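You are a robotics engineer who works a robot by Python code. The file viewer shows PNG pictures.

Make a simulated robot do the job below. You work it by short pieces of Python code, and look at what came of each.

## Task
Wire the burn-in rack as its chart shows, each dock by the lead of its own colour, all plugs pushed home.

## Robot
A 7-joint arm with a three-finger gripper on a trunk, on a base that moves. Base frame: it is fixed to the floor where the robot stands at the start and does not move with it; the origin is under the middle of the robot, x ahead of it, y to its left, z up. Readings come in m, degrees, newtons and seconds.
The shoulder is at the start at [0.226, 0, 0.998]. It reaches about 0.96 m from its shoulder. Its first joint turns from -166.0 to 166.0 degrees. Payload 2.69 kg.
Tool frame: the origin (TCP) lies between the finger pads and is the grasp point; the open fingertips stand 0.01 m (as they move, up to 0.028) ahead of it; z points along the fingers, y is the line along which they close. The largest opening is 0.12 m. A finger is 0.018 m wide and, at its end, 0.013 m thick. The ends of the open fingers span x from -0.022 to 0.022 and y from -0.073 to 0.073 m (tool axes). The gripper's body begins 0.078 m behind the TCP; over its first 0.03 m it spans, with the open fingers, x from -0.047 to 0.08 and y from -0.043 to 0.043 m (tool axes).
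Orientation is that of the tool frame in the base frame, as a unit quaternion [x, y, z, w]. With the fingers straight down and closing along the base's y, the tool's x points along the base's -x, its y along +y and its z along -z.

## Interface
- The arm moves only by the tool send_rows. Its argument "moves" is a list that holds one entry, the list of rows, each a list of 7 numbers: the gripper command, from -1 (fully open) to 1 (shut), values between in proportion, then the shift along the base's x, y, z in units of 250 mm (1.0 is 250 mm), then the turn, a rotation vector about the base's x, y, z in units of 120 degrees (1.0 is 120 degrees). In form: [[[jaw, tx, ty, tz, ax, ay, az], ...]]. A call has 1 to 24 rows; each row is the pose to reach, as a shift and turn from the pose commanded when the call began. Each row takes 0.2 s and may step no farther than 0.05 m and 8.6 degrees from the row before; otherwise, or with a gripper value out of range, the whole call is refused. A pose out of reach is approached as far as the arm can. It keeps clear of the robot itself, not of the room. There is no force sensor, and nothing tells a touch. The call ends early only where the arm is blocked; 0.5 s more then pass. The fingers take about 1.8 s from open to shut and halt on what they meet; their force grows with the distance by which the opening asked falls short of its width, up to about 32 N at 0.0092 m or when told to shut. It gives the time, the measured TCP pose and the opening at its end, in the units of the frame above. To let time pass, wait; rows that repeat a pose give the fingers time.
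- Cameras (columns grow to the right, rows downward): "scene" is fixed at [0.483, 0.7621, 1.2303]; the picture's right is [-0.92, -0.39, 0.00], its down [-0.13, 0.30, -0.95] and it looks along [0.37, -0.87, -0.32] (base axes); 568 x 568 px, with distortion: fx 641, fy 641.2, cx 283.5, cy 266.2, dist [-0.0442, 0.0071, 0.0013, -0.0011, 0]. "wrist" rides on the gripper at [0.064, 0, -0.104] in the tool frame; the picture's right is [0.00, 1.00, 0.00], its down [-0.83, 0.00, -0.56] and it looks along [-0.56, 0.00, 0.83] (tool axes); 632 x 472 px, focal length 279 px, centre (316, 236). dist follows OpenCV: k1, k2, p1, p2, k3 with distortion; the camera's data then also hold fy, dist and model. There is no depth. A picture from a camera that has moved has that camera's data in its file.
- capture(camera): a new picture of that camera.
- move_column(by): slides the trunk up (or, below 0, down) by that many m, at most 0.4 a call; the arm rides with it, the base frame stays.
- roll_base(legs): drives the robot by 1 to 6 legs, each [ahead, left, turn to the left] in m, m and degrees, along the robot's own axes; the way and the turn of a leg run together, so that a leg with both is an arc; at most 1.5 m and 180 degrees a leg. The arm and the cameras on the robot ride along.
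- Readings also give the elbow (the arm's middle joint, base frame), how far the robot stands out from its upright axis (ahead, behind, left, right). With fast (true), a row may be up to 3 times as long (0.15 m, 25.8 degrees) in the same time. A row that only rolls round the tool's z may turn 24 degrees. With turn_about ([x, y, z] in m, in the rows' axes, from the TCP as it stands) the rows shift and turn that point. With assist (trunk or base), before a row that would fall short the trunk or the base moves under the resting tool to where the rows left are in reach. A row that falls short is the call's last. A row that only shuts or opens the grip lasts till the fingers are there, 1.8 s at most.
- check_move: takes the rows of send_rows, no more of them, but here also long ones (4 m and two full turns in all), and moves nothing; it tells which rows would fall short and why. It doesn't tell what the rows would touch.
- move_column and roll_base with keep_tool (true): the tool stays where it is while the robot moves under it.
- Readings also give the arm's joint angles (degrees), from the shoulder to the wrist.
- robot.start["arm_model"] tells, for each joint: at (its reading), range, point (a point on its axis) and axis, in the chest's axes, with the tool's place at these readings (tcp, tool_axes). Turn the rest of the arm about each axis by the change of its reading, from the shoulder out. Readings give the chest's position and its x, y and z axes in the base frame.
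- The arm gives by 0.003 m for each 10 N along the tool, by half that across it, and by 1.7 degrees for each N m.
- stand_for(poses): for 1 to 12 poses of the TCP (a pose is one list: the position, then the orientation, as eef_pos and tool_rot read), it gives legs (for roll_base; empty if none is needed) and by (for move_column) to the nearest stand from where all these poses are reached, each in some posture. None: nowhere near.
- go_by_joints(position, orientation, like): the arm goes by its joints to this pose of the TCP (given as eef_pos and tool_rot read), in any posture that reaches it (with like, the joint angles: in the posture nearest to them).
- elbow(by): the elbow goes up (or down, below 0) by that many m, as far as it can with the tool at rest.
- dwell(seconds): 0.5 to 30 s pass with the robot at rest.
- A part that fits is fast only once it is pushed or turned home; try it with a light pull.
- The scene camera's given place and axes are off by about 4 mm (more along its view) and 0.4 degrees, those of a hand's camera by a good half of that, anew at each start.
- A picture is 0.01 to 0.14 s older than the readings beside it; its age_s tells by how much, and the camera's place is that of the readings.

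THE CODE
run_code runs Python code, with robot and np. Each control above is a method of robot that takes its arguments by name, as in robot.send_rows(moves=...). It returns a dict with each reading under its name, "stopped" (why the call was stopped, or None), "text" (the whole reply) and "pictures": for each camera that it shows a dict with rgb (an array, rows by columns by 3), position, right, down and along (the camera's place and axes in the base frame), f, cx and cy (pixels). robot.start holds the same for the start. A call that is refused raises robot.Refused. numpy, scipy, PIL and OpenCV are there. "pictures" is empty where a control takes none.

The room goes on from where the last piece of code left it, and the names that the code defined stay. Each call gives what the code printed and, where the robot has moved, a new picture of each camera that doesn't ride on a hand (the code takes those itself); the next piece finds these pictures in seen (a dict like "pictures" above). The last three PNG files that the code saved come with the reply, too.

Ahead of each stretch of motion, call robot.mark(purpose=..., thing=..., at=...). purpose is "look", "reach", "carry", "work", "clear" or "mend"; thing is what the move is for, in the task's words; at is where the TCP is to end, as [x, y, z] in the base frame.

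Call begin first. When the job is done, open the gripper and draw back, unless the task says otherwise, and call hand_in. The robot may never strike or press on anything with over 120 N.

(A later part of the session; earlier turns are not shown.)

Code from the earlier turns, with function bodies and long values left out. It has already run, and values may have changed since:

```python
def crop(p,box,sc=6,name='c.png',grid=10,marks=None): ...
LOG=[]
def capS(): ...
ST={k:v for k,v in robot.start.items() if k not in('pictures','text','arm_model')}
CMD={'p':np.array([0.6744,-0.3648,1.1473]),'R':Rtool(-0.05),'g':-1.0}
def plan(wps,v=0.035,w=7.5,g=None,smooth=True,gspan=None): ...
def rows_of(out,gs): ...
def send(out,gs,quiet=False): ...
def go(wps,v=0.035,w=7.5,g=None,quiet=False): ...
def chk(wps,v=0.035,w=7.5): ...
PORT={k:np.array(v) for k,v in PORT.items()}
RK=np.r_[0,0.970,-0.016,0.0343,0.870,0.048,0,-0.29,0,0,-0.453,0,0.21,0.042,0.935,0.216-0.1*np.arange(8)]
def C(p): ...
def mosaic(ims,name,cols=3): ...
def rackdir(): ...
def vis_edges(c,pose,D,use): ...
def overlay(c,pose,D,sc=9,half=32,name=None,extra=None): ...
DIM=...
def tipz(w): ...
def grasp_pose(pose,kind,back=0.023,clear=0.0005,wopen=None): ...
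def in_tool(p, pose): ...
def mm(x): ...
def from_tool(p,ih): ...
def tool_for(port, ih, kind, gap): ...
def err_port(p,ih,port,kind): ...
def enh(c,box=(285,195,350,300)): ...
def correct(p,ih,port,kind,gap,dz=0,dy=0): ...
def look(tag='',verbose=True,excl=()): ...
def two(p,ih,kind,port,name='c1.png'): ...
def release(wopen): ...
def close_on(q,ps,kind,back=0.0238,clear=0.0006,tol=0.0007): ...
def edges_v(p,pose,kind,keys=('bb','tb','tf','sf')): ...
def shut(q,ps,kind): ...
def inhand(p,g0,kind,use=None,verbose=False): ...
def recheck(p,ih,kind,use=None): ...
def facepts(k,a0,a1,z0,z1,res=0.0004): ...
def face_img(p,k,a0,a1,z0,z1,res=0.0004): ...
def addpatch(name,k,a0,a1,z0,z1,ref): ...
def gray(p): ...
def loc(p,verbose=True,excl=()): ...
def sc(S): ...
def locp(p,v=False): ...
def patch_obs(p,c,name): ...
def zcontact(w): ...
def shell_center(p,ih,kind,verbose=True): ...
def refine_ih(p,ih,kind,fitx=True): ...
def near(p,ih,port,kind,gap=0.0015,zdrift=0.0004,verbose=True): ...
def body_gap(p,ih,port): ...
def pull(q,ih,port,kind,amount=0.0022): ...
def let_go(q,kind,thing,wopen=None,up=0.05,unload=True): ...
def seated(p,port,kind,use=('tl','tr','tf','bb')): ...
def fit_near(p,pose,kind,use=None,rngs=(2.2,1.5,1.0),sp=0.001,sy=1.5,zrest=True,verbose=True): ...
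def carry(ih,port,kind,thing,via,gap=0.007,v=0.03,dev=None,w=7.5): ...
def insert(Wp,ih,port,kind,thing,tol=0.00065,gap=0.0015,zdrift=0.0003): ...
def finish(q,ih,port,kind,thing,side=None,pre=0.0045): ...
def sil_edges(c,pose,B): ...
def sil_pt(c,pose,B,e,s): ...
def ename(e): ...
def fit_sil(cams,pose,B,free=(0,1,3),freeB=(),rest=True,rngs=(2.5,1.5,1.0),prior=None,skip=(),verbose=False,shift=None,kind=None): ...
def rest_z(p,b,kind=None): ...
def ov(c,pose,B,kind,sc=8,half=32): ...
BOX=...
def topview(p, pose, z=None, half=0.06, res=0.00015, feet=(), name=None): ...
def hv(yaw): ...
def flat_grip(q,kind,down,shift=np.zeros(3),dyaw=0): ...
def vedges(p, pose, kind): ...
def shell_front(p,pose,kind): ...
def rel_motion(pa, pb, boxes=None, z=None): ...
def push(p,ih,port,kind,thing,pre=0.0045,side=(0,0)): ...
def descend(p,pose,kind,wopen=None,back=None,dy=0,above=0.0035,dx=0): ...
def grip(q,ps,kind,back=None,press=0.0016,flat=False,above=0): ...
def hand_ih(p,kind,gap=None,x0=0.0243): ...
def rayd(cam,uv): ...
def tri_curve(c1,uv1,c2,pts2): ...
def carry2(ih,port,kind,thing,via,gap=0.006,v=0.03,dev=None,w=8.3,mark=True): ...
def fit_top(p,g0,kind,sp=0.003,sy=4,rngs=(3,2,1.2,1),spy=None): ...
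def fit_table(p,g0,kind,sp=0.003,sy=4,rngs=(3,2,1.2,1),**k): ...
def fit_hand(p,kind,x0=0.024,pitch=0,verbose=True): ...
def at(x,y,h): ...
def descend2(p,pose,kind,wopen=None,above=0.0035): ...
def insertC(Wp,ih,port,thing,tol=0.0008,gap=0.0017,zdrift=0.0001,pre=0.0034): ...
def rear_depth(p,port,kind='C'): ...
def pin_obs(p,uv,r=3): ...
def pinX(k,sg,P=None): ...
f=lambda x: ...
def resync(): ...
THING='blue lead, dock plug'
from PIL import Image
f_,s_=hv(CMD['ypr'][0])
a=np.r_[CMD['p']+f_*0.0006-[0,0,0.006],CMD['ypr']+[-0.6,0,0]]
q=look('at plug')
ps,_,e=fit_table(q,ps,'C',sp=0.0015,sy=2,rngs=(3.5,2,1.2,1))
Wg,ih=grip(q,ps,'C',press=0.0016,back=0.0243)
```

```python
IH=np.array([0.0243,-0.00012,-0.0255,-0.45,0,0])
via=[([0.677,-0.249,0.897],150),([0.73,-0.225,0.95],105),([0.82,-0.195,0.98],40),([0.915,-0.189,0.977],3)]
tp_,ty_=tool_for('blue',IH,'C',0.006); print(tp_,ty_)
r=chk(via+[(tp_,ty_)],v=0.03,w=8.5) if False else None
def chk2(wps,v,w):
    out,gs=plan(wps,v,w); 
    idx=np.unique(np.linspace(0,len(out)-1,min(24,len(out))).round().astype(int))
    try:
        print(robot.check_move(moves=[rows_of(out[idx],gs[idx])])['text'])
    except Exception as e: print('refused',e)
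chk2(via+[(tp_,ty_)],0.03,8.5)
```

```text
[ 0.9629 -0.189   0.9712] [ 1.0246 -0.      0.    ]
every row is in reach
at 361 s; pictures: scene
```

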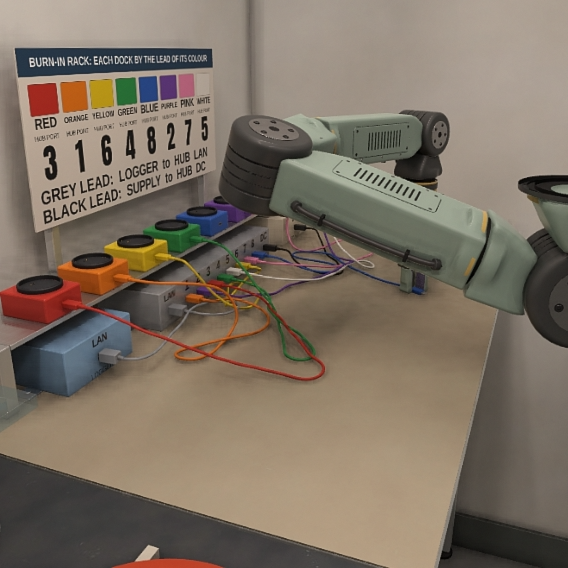

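```python
Wp=carry(IH,'blue','C',THING,via,w=8.5,gap=0.006)
two(Wp,IH,'C','blue')
Image.fromarray(Wp['rgb']).save('w.png')
print(ST['gripper_width'])
```

```text
t=366.7 cmd [ 0.9634 -0.189   0.9704] [1. 0. 0.] dp mm [-0.  -2.3  1.7] dr [-0.12  0.11 -0.34] w 0.0129 q [-14.6, 106.0, 78.0, 75.9, 76.8, 105.0, 114.4]
loc 188 d3 d7 d8 DCM pbl-1 pbl+1 ppu-1 ppu+1 | drop [] rms 0.11 sd [0.11 0.1  0.07] vs read [-0.51 -0.03 -0.38 -0.04 -0.    0.06] dev [-0.5 -1.7  0.6] [-0.12  0.07 -0.05]
err [-6.06 -1.78 -0.2  -0.05 -0.07 -0.12]
0.0129
at 367 s; pictures: scene, c1.png, w.png
```

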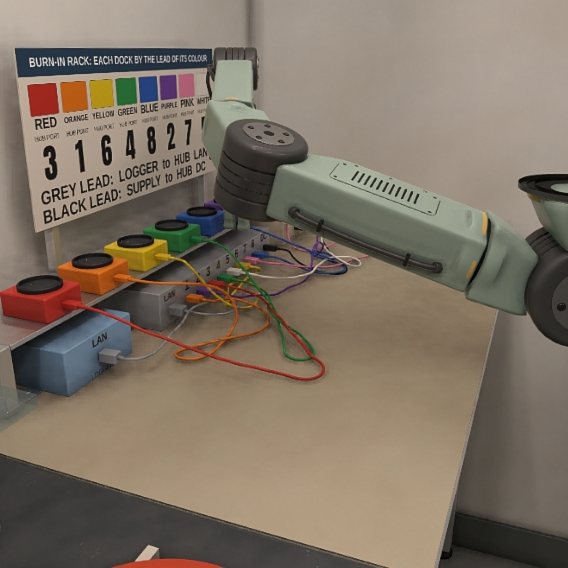

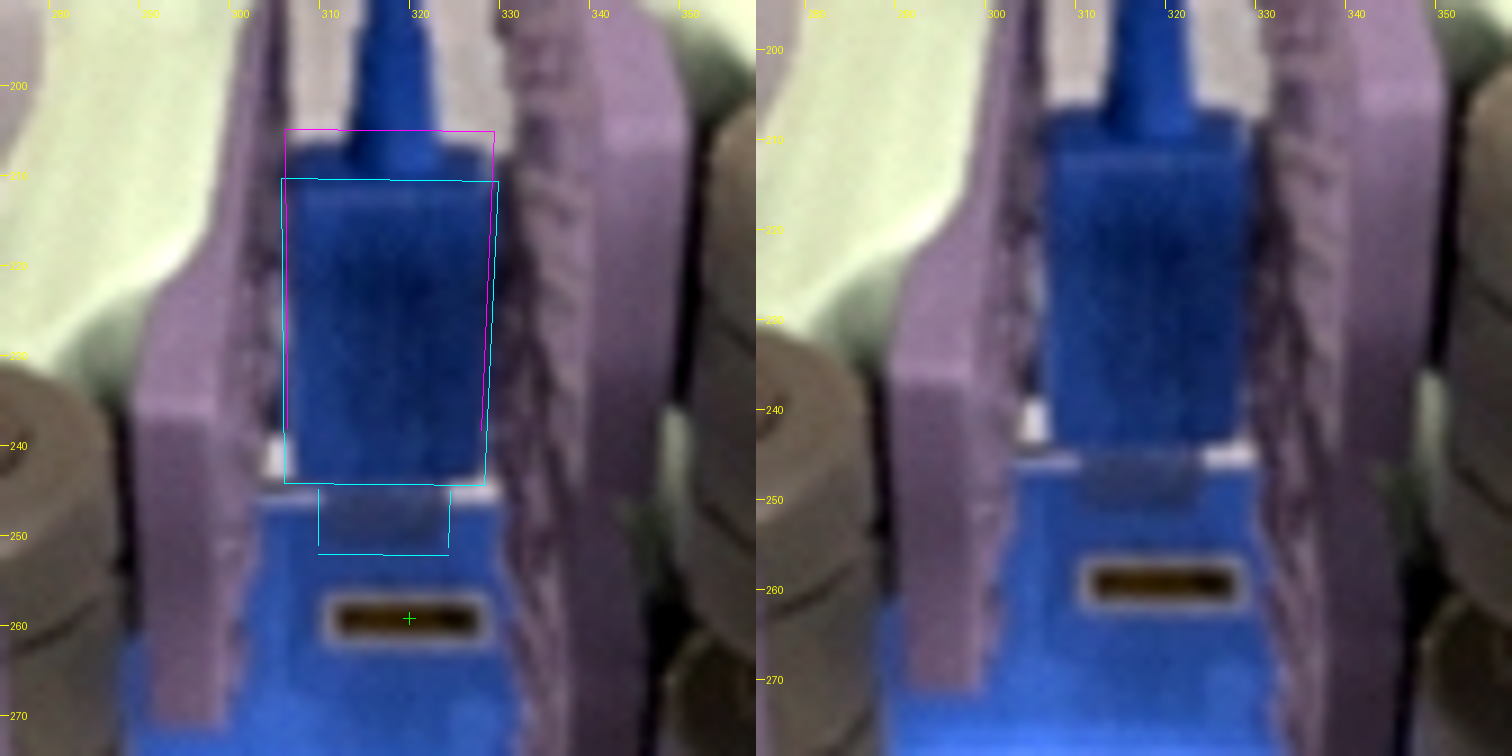

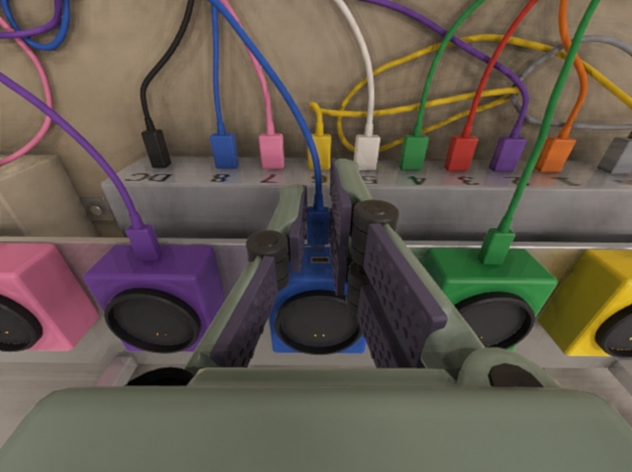

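```python
tags=[(i,p.get('tag')) for i,p in enumerate(LOG)]
pre=[i for i,t in tags if t and t.startswith('pre ')]
print([(i,LOG[i]['tag']) for i in pre])
sel=[i for i in pre if LOG[i]['tag'].split()[1] in ('red','orange','yellow','green','purple','pink','white','blue')]
mosaic([crop(enh(C(LOG[i])),(290,195,346,270),6,None) for i in sel[-8:]],'c1.png',4)
print([LOG[i]['tag'] for i in sel[-8:]])
```

```text
[(6, 'pre LAN'), (24, 'pre log'), (35, 'pre sup'), (44, 'pre DC'), (52, 'pre 6'), (63, 'pre pink'), (74, 'pre 8'), (82, 'pre 7'), (91, 'pre 2'), (99, 'pre 5'), (108, 'pre purple'), (117, 'pre white'), (129, 'pre 4'), (137, 'pre orange'), (145, 'pre 3'), (153, 'pre 1'), (161, 'pre yellow'), (169, 'pre red'), (177, 'pre green'), (188, 'pre blue')]
['pre pink', 'pre purple', 'pre white', 'pre orange', 'pre yellow', 'pre red', 'pre green', 'pre blue']
at 367 s; pictures: c1.png
```

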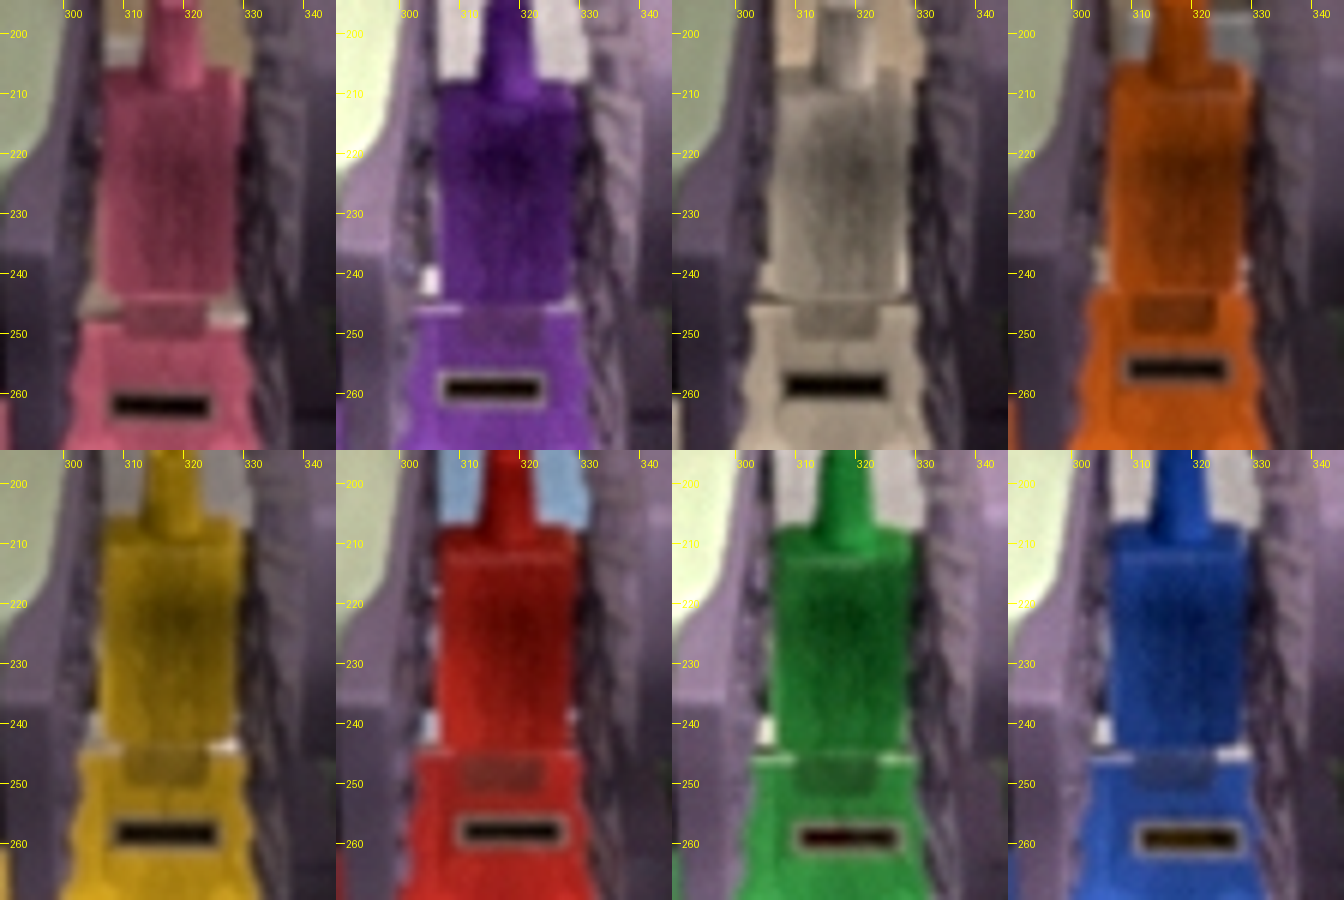

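```python
IH[0]=0.0241
Wn,Wa,Wb=insertC(Wp,IH,'blue',THING,gap=0.0015,zdrift=0.0001,pre=0.0036)
print(Wa is None, Wb is None)
```

```text
t=367.8 cmd [ 0.9682 -0.1872  0.9705] [1. 0. 0.] dp mm [-0.8 -0.1  0.8] dr [-0.12  0.11 -0.34] w 0.0129 q [-14.6, 106.0, 78.1, 74.9, 77.0, 105.1, 115.4]
loc 189 d7 d8 DCM pbl-1 pbl+1 ppu-1 ppu+1 | drop [] rms 0.10 sd [0.14 0.1  0.16] vs read [ 0.05  0.22  0.6  -0.06  0.02  0.03] dev [-0.2 -0.5  0.6] [-0.25  0.09 -0.15]
err [-1.15  1.06 -0.19 -0.15 -0.1  -0.24]
True True
at 368 s; pictures: scene, c2.png
```

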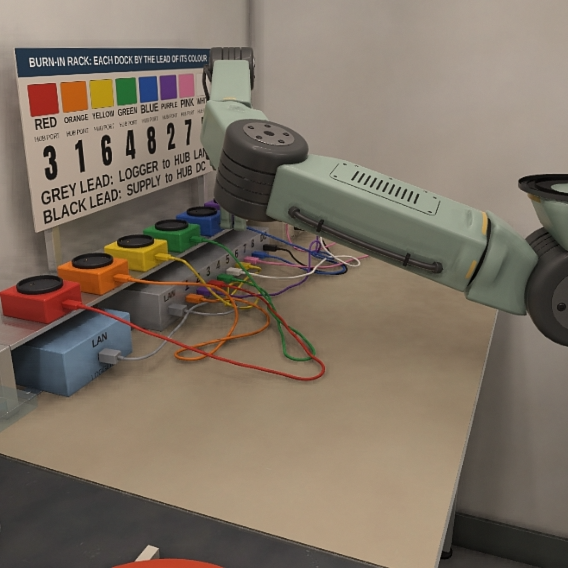

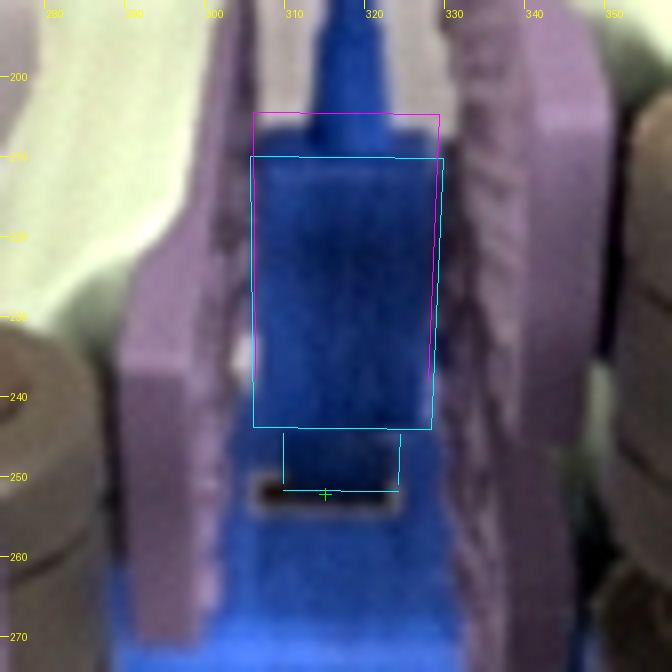

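```python
n,l=rackdir(); e=err_port(Wn,IH,'blue','C'); y=CMD['ypr'].copy()
t=CMD['p']-l*e[1]*0.9-np.array([0,0,e[2]*0.5])+n*0.0002
go([(t,y),(t,y)])
Wn=look('near blue'); e=err_port(Wn,IH,'blue','C'); print('err',mm(e))
overlay(enh(C(Wn)),from_tool(Wn,IH),DIM['C'],8,42,None,extra=PORT['blue']).save('c2.png')
Wa=Wb=None
if abs(e[1])<0.0007 and abs(e[2])<0.0007:
    Wa,Wb=finish(Wn,IH,'blue','C',THING,side=(-e[1]*0.7,-e[2]*0.7),pre=0.0036)
```

```text
t=369.1 cmd [ 0.9684 -0.1881  0.9706] [1. 0. 0.] dp mm [-0.6 -0.8  0.7] dr [-0.12  0.11 -0.11] w 0.0129 q [-14.3, 106.0, 78.2, 74.6, 77.0, 105.2, 115.3]
loc 190 d7 d8 DCM pgr+1 pbl-1 pbl+1 ppu-1 ppu+1 | drop [] rms 0.11 sd [0.11 0.1  0.12] vs read [ 0.56 -0.52 -0.07 -0.01 -0.02 -0.04] dev [ 0.1 -1.   0.6] [-0.14  0.08 -0.04]
err [-0.64 -0.28 -0.02 -0.04 -0.08 -0.14]
t=370.6 cmd [ 0.9794 -0.1878  0.9706] [1. 0. 0.] dp mm [-3.9 -1.5  0.9] dr [-0.01  0.8  -0.34] w 0.0129 q [-13.3, 105.9, 78.7, 71.9, 77.1, 105.6, 117.1]
loc 191 d7 d8 DCM pgr-1 pbl-1 pbl+1 ppu+1 | drop ['ppu-1'] rms 0.13 sd [0.12 0.1  0.13] vs read [-0.26 -0.24  0.75  0.02 -0.03  0.04] dev [-4.1 -1.3  1.2] [-0.04  0.7  -0.12]
body gap 0.91 mm slip 0.25 err [ 5.89 -0.29  0.19 -0.12 -0.7  -0.04]
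t=371.5 cmd [ 0.9731 -0.1879  0.9706] [1. 0. 0.] dp mm [ 2.  -1.4  0.4] dr [-0.34 -0.23 -0.34] w 0.0129 q [-14.0, 106.0, 78.4, 73.4, 77.5, 105.0, 116.3]
loc 192 d7 d8 DCM pbl-1 pbl+1 ppu+1 | drop [] rms 0.10 sd [0.15 0.1  0.15] vs read [-0.1   0.07 -0.09  0.01  0.06  0.06] dev [ 2.  -1.   0.4] [-0.31 -0.19 -0.08]
after pull: body gap 0.77 mm err [ 6.03 -0.19 -0.11 -0.08  0.18 -0.32]
at 372 s; pictures: scene, c2.png, c1.png
```

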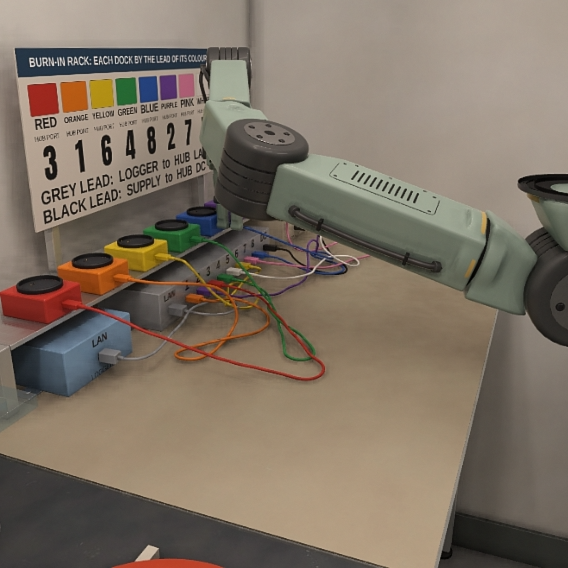

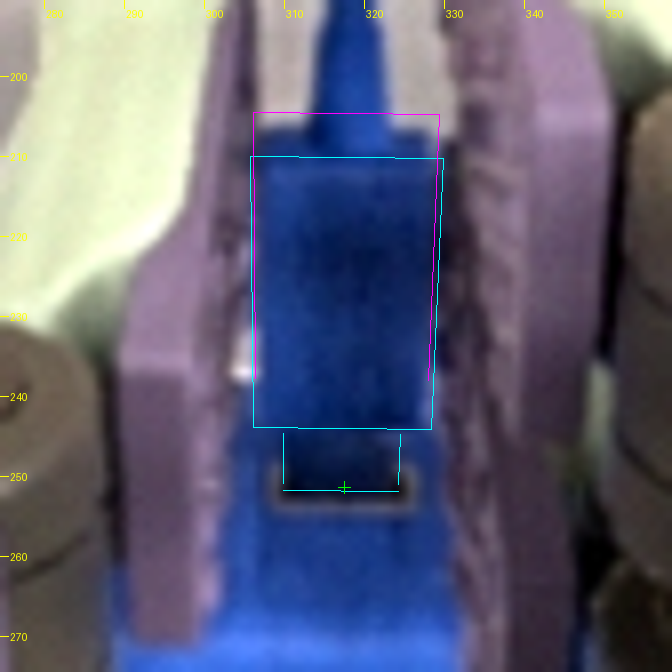

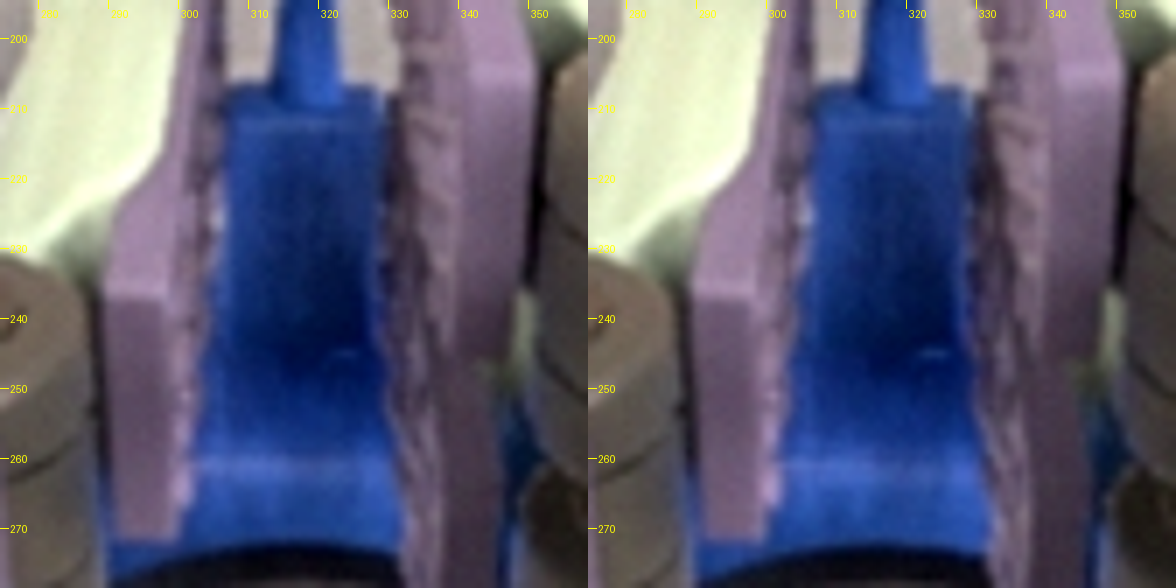

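```python
Wr=let_go(Wb,'C',THING,up=0.04)
overlay(enh(C(Wr)),np.r_[PORT['blue'],np.degrees(RK[0]),0,0],DIM['C'],8,42,None).save('c2.png')
Image.fromarray(Wr['rgb']).resize((1264,944),Image.LANCZOS).save('w.png')
print(CMD['p'],ST['gripper_width'])
```

```text
loc 193 d7 d8 pye-1 pye+1 pbl+1 ppu+1 ppi+1 | drop [] rms 0.14 sd [0.13 0.13 0.16] vs read [-0.02 -0.24  0.61  0.    0.01  0.11] dev [-0.2 -0.7  1.6] [ 0.21 -0.12 -0.01]
[ 0.9611 -0.188   1.0106] 0.0204
at 373 s; pictures: scene, c2.png, w.png
```

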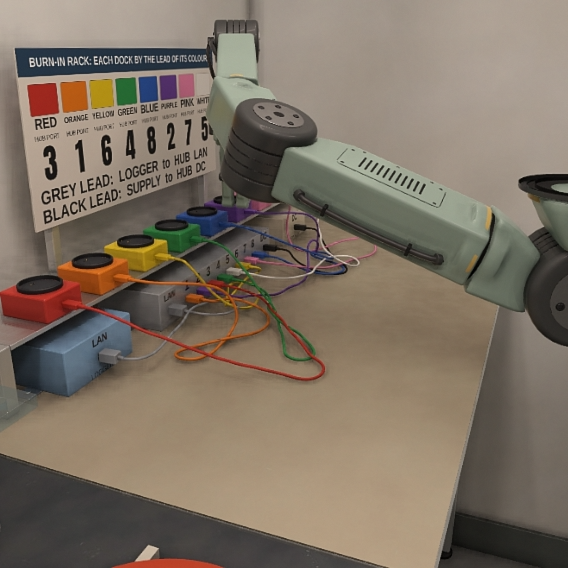

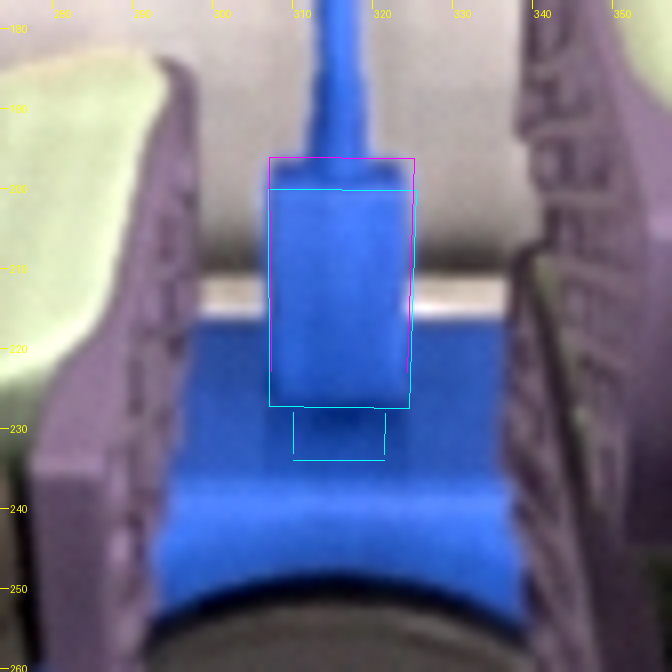

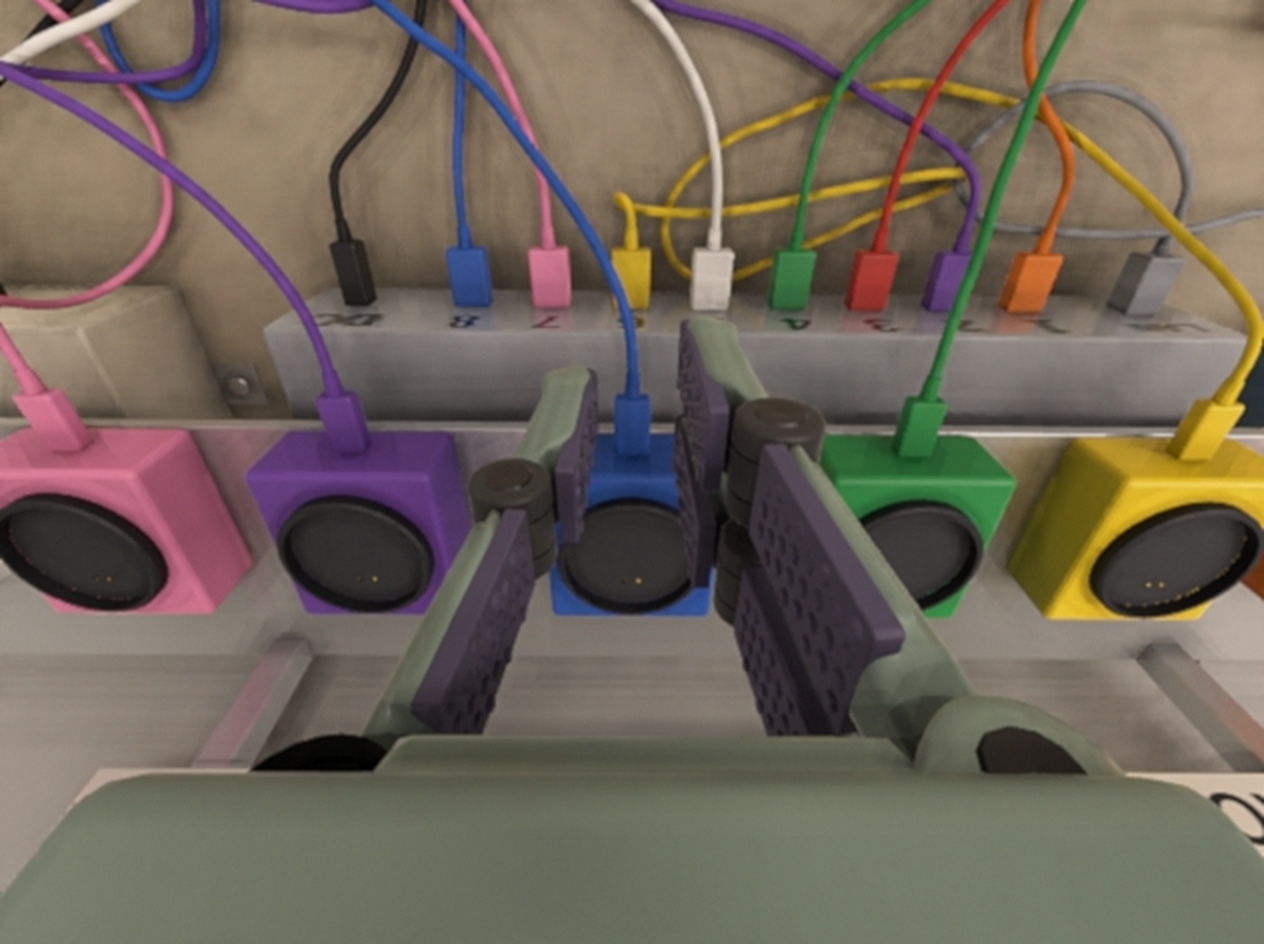

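```python
robot.mark(purpose='clear',thing='burn-in rack',at=[0.82,-0.14,1.09])
wps=[([0.925,-0.178,1.045],1.0),([0.82,-0.14,1.09],1.0)]
chk2(wps,0.035,7.5)
go(wps,g=-1.0)
Wf=look('final'); print(ST['gripper_width'])
Image.fromarray(Wf['rgb']).resize((1580,1180),Image.LANCZOS).save('w.png')
S=capS()
Image.fromarray(S['rgb'][170:420,0:400]).resize((1600,1000),Image.LANCZOS).save('s.png')
```

```text
every row is in reach
t=374.6 cmd [ 0.82 -0.14  1.09] [1. 0. 0.] dp mm [ 1.  -1.5  1.8] dr [ 0.   -0.11 -0.08] w 0.1199 q [-27.4, 115.3, 61.0, 95.2, 59.5, 113.4, 98.1]
loc 194 pre-1 pre+1 pye-1 pye+1 pgr-1 pgr+1 pwh-1 | drop [] rms 0.09 sd [0.25 0.29 0.32] vs read [-0.61 -0.05  0.17  0.01  0.02 -0.03] dev [ 0.7 -1.4  1.9] [-0.02 -0.07  0.04]
0.1199
at 375 s; pictures: scene, w.png, s.png
```

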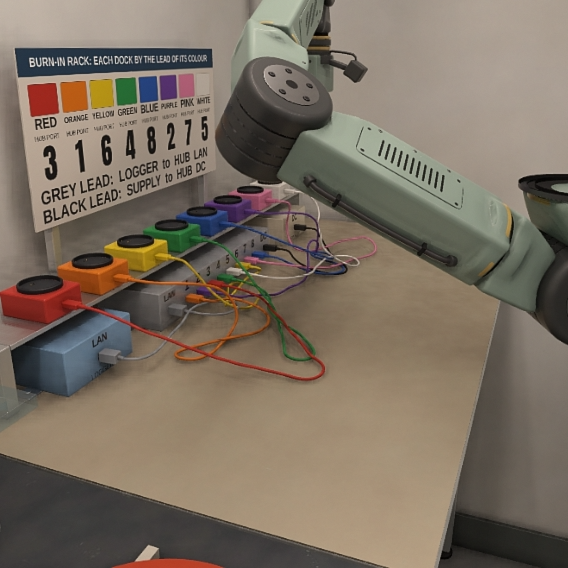

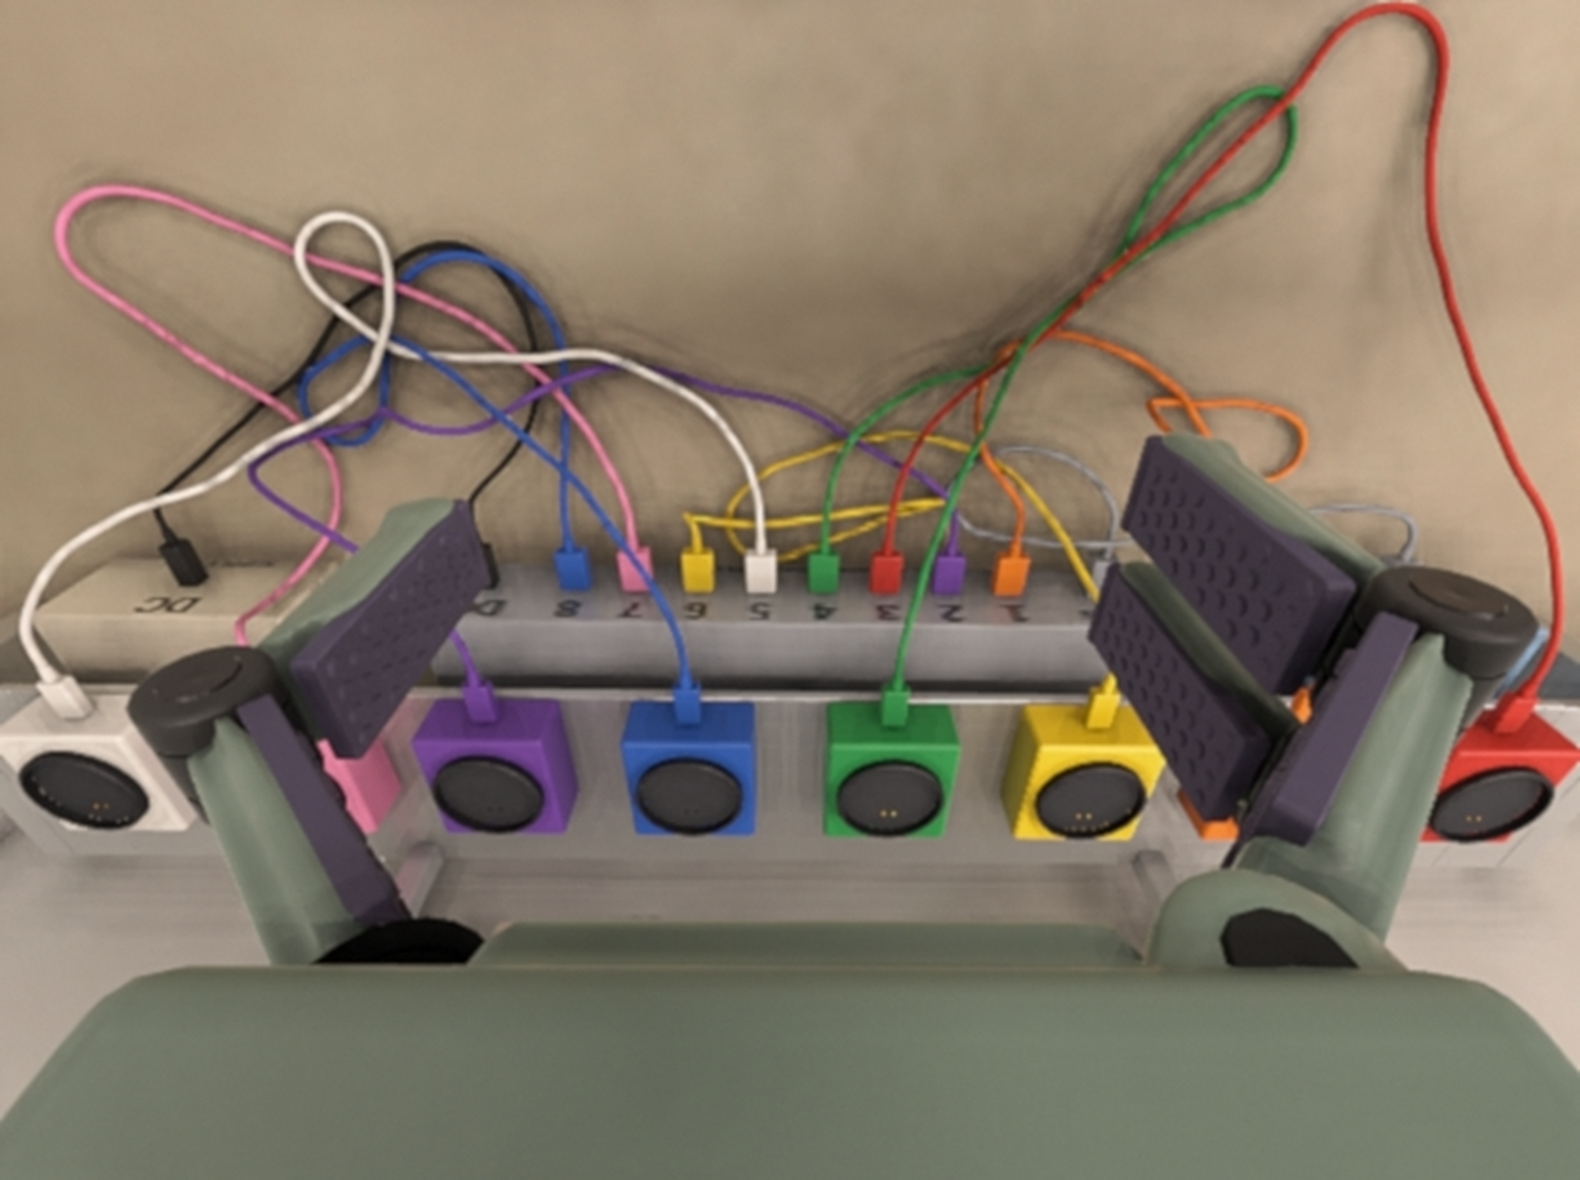

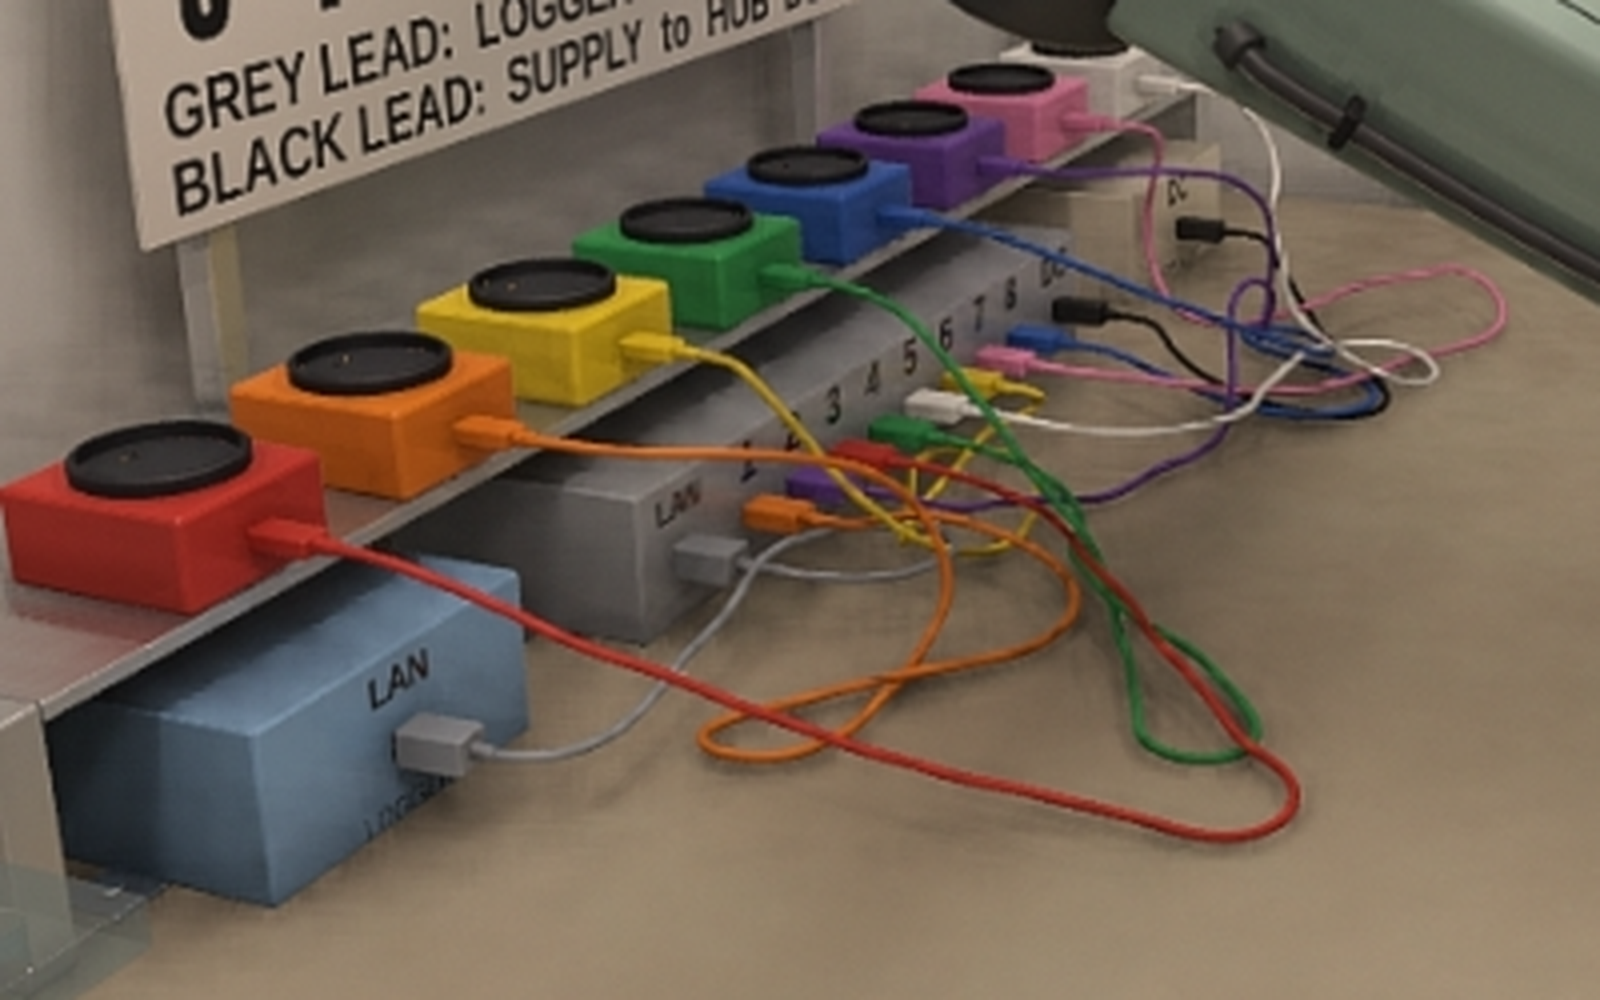

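```python
def ovp(p,port,kind,half=22,scale=7):
    return overlay(enh(C(p)),np.r_[PORT[port],np.degrees(RK[0]),0,0],DIM[kind],scale,half,None)
hub=[ovp(Wr,k,'A') for k in '12345678']+[ovp(Wr,'LAN','RJ'),ovp(Wr,'DC','DC')]
mosaic(hub,'c1.png',5)
dk=[ovp(Wf,'red','C'),ovp(Wr,'yellow','C'),ovp(Wr,'green','C'),ovp(Wr,'blue','C'),ovp(Wr,'purple','C'),ovp(Wr,'pink','C'),ovp(Wf,'white','C'),ovp(Wf,'sup','DC'),ovp(LOG[181],'orange','C') if True else None,ovp(LOG[173],'log','RJ')]
mosaic(dk,'c2.png',5)
```

```text
at 375 s; pictures: c1.png, c2.png
```

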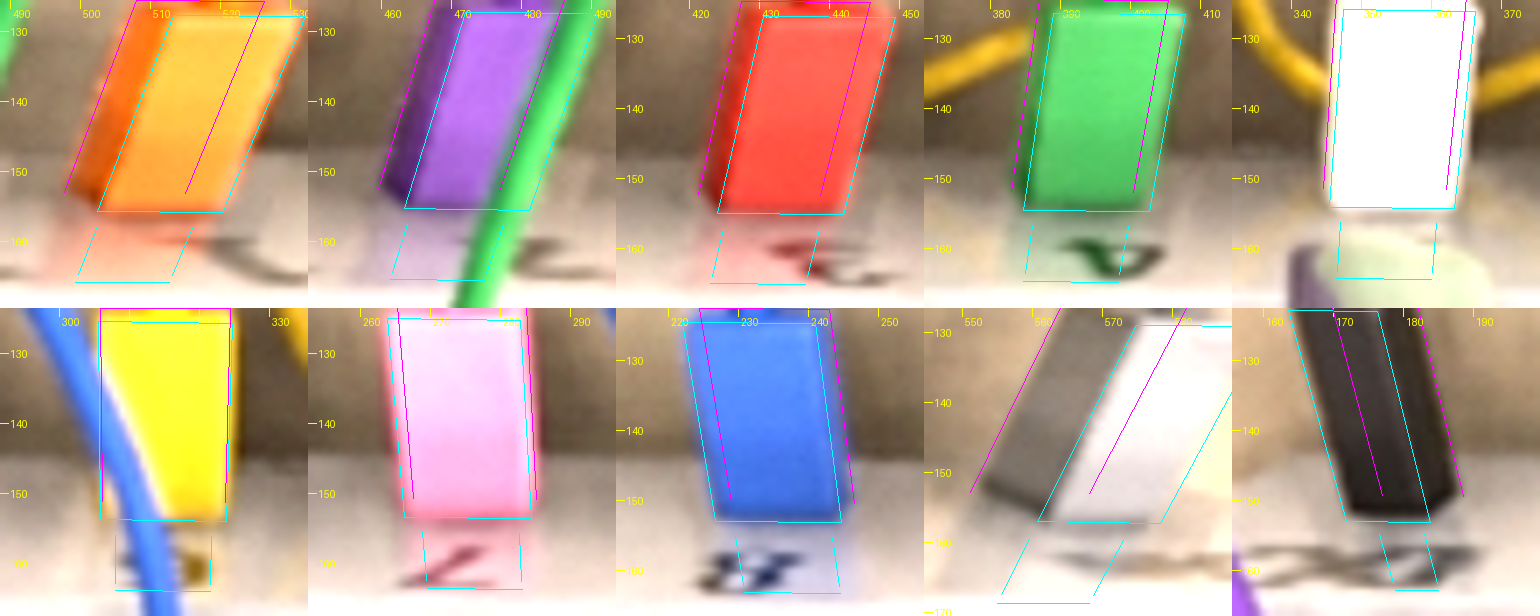

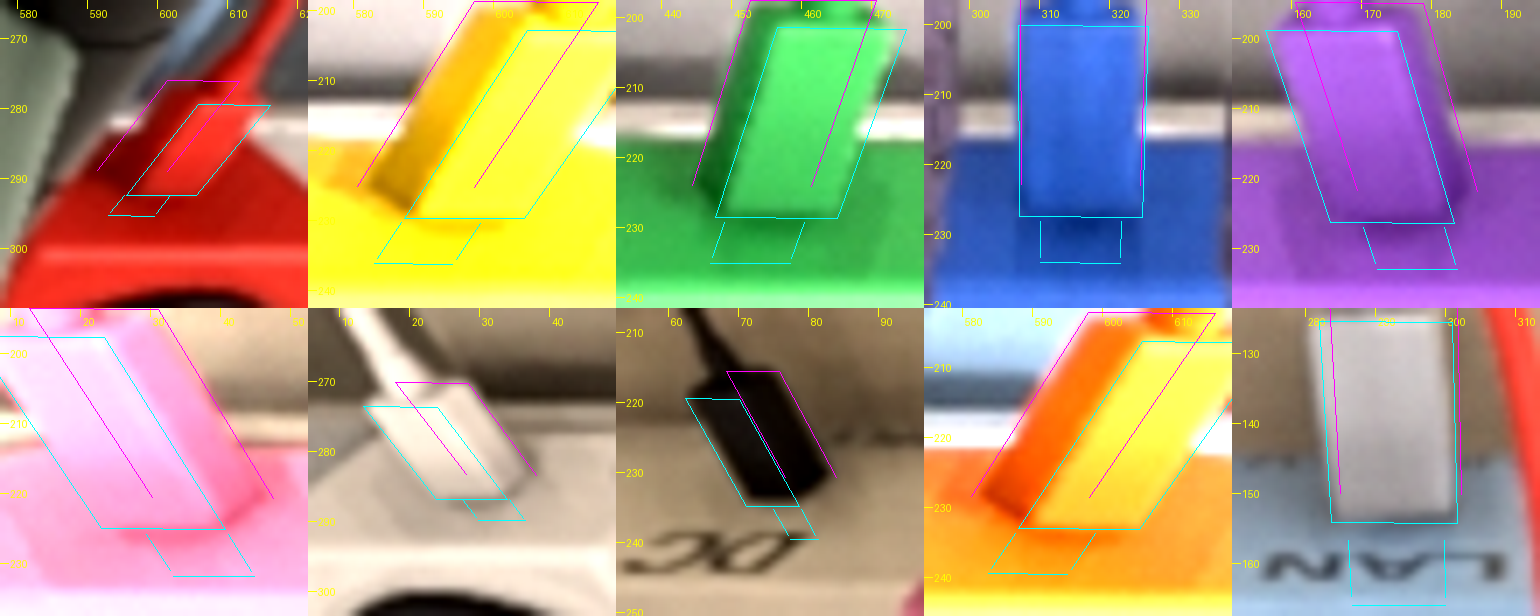

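```python
s0=robot.start['pictures']['scene']['rgb']; s1=capS()['rgb']
Image.fromarray(np.hstack([s0,s1])).resize((1704,852),Image.LANCZOS).save('s.png')
```

```text
at 375 s; pictures: s.png
```

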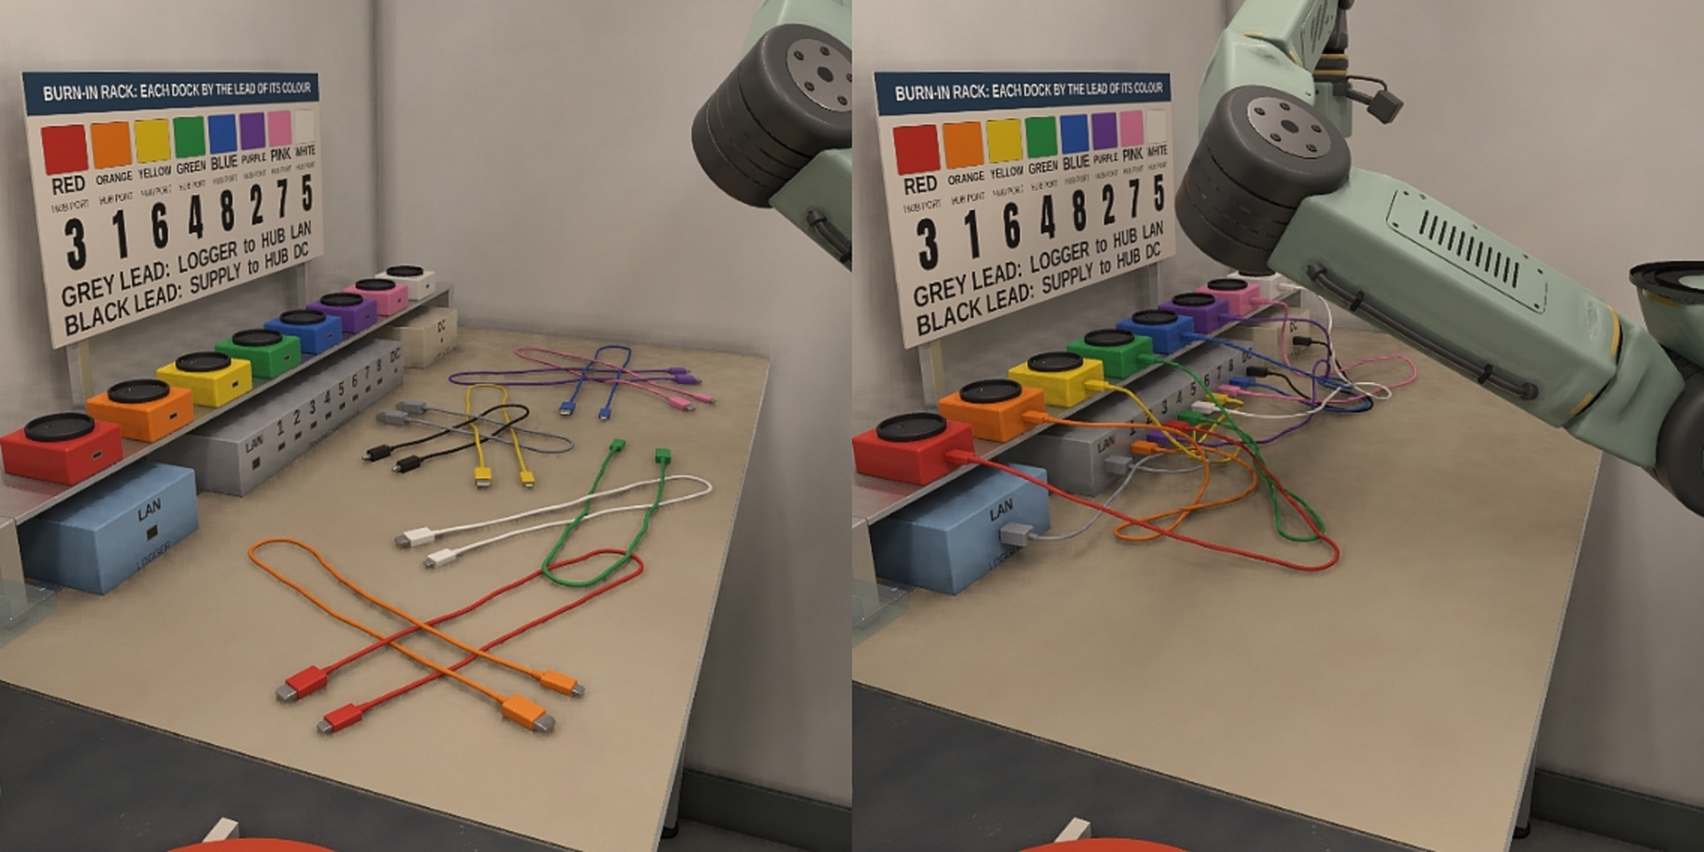

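Request:
hand_in()

```text
Handed in.
```

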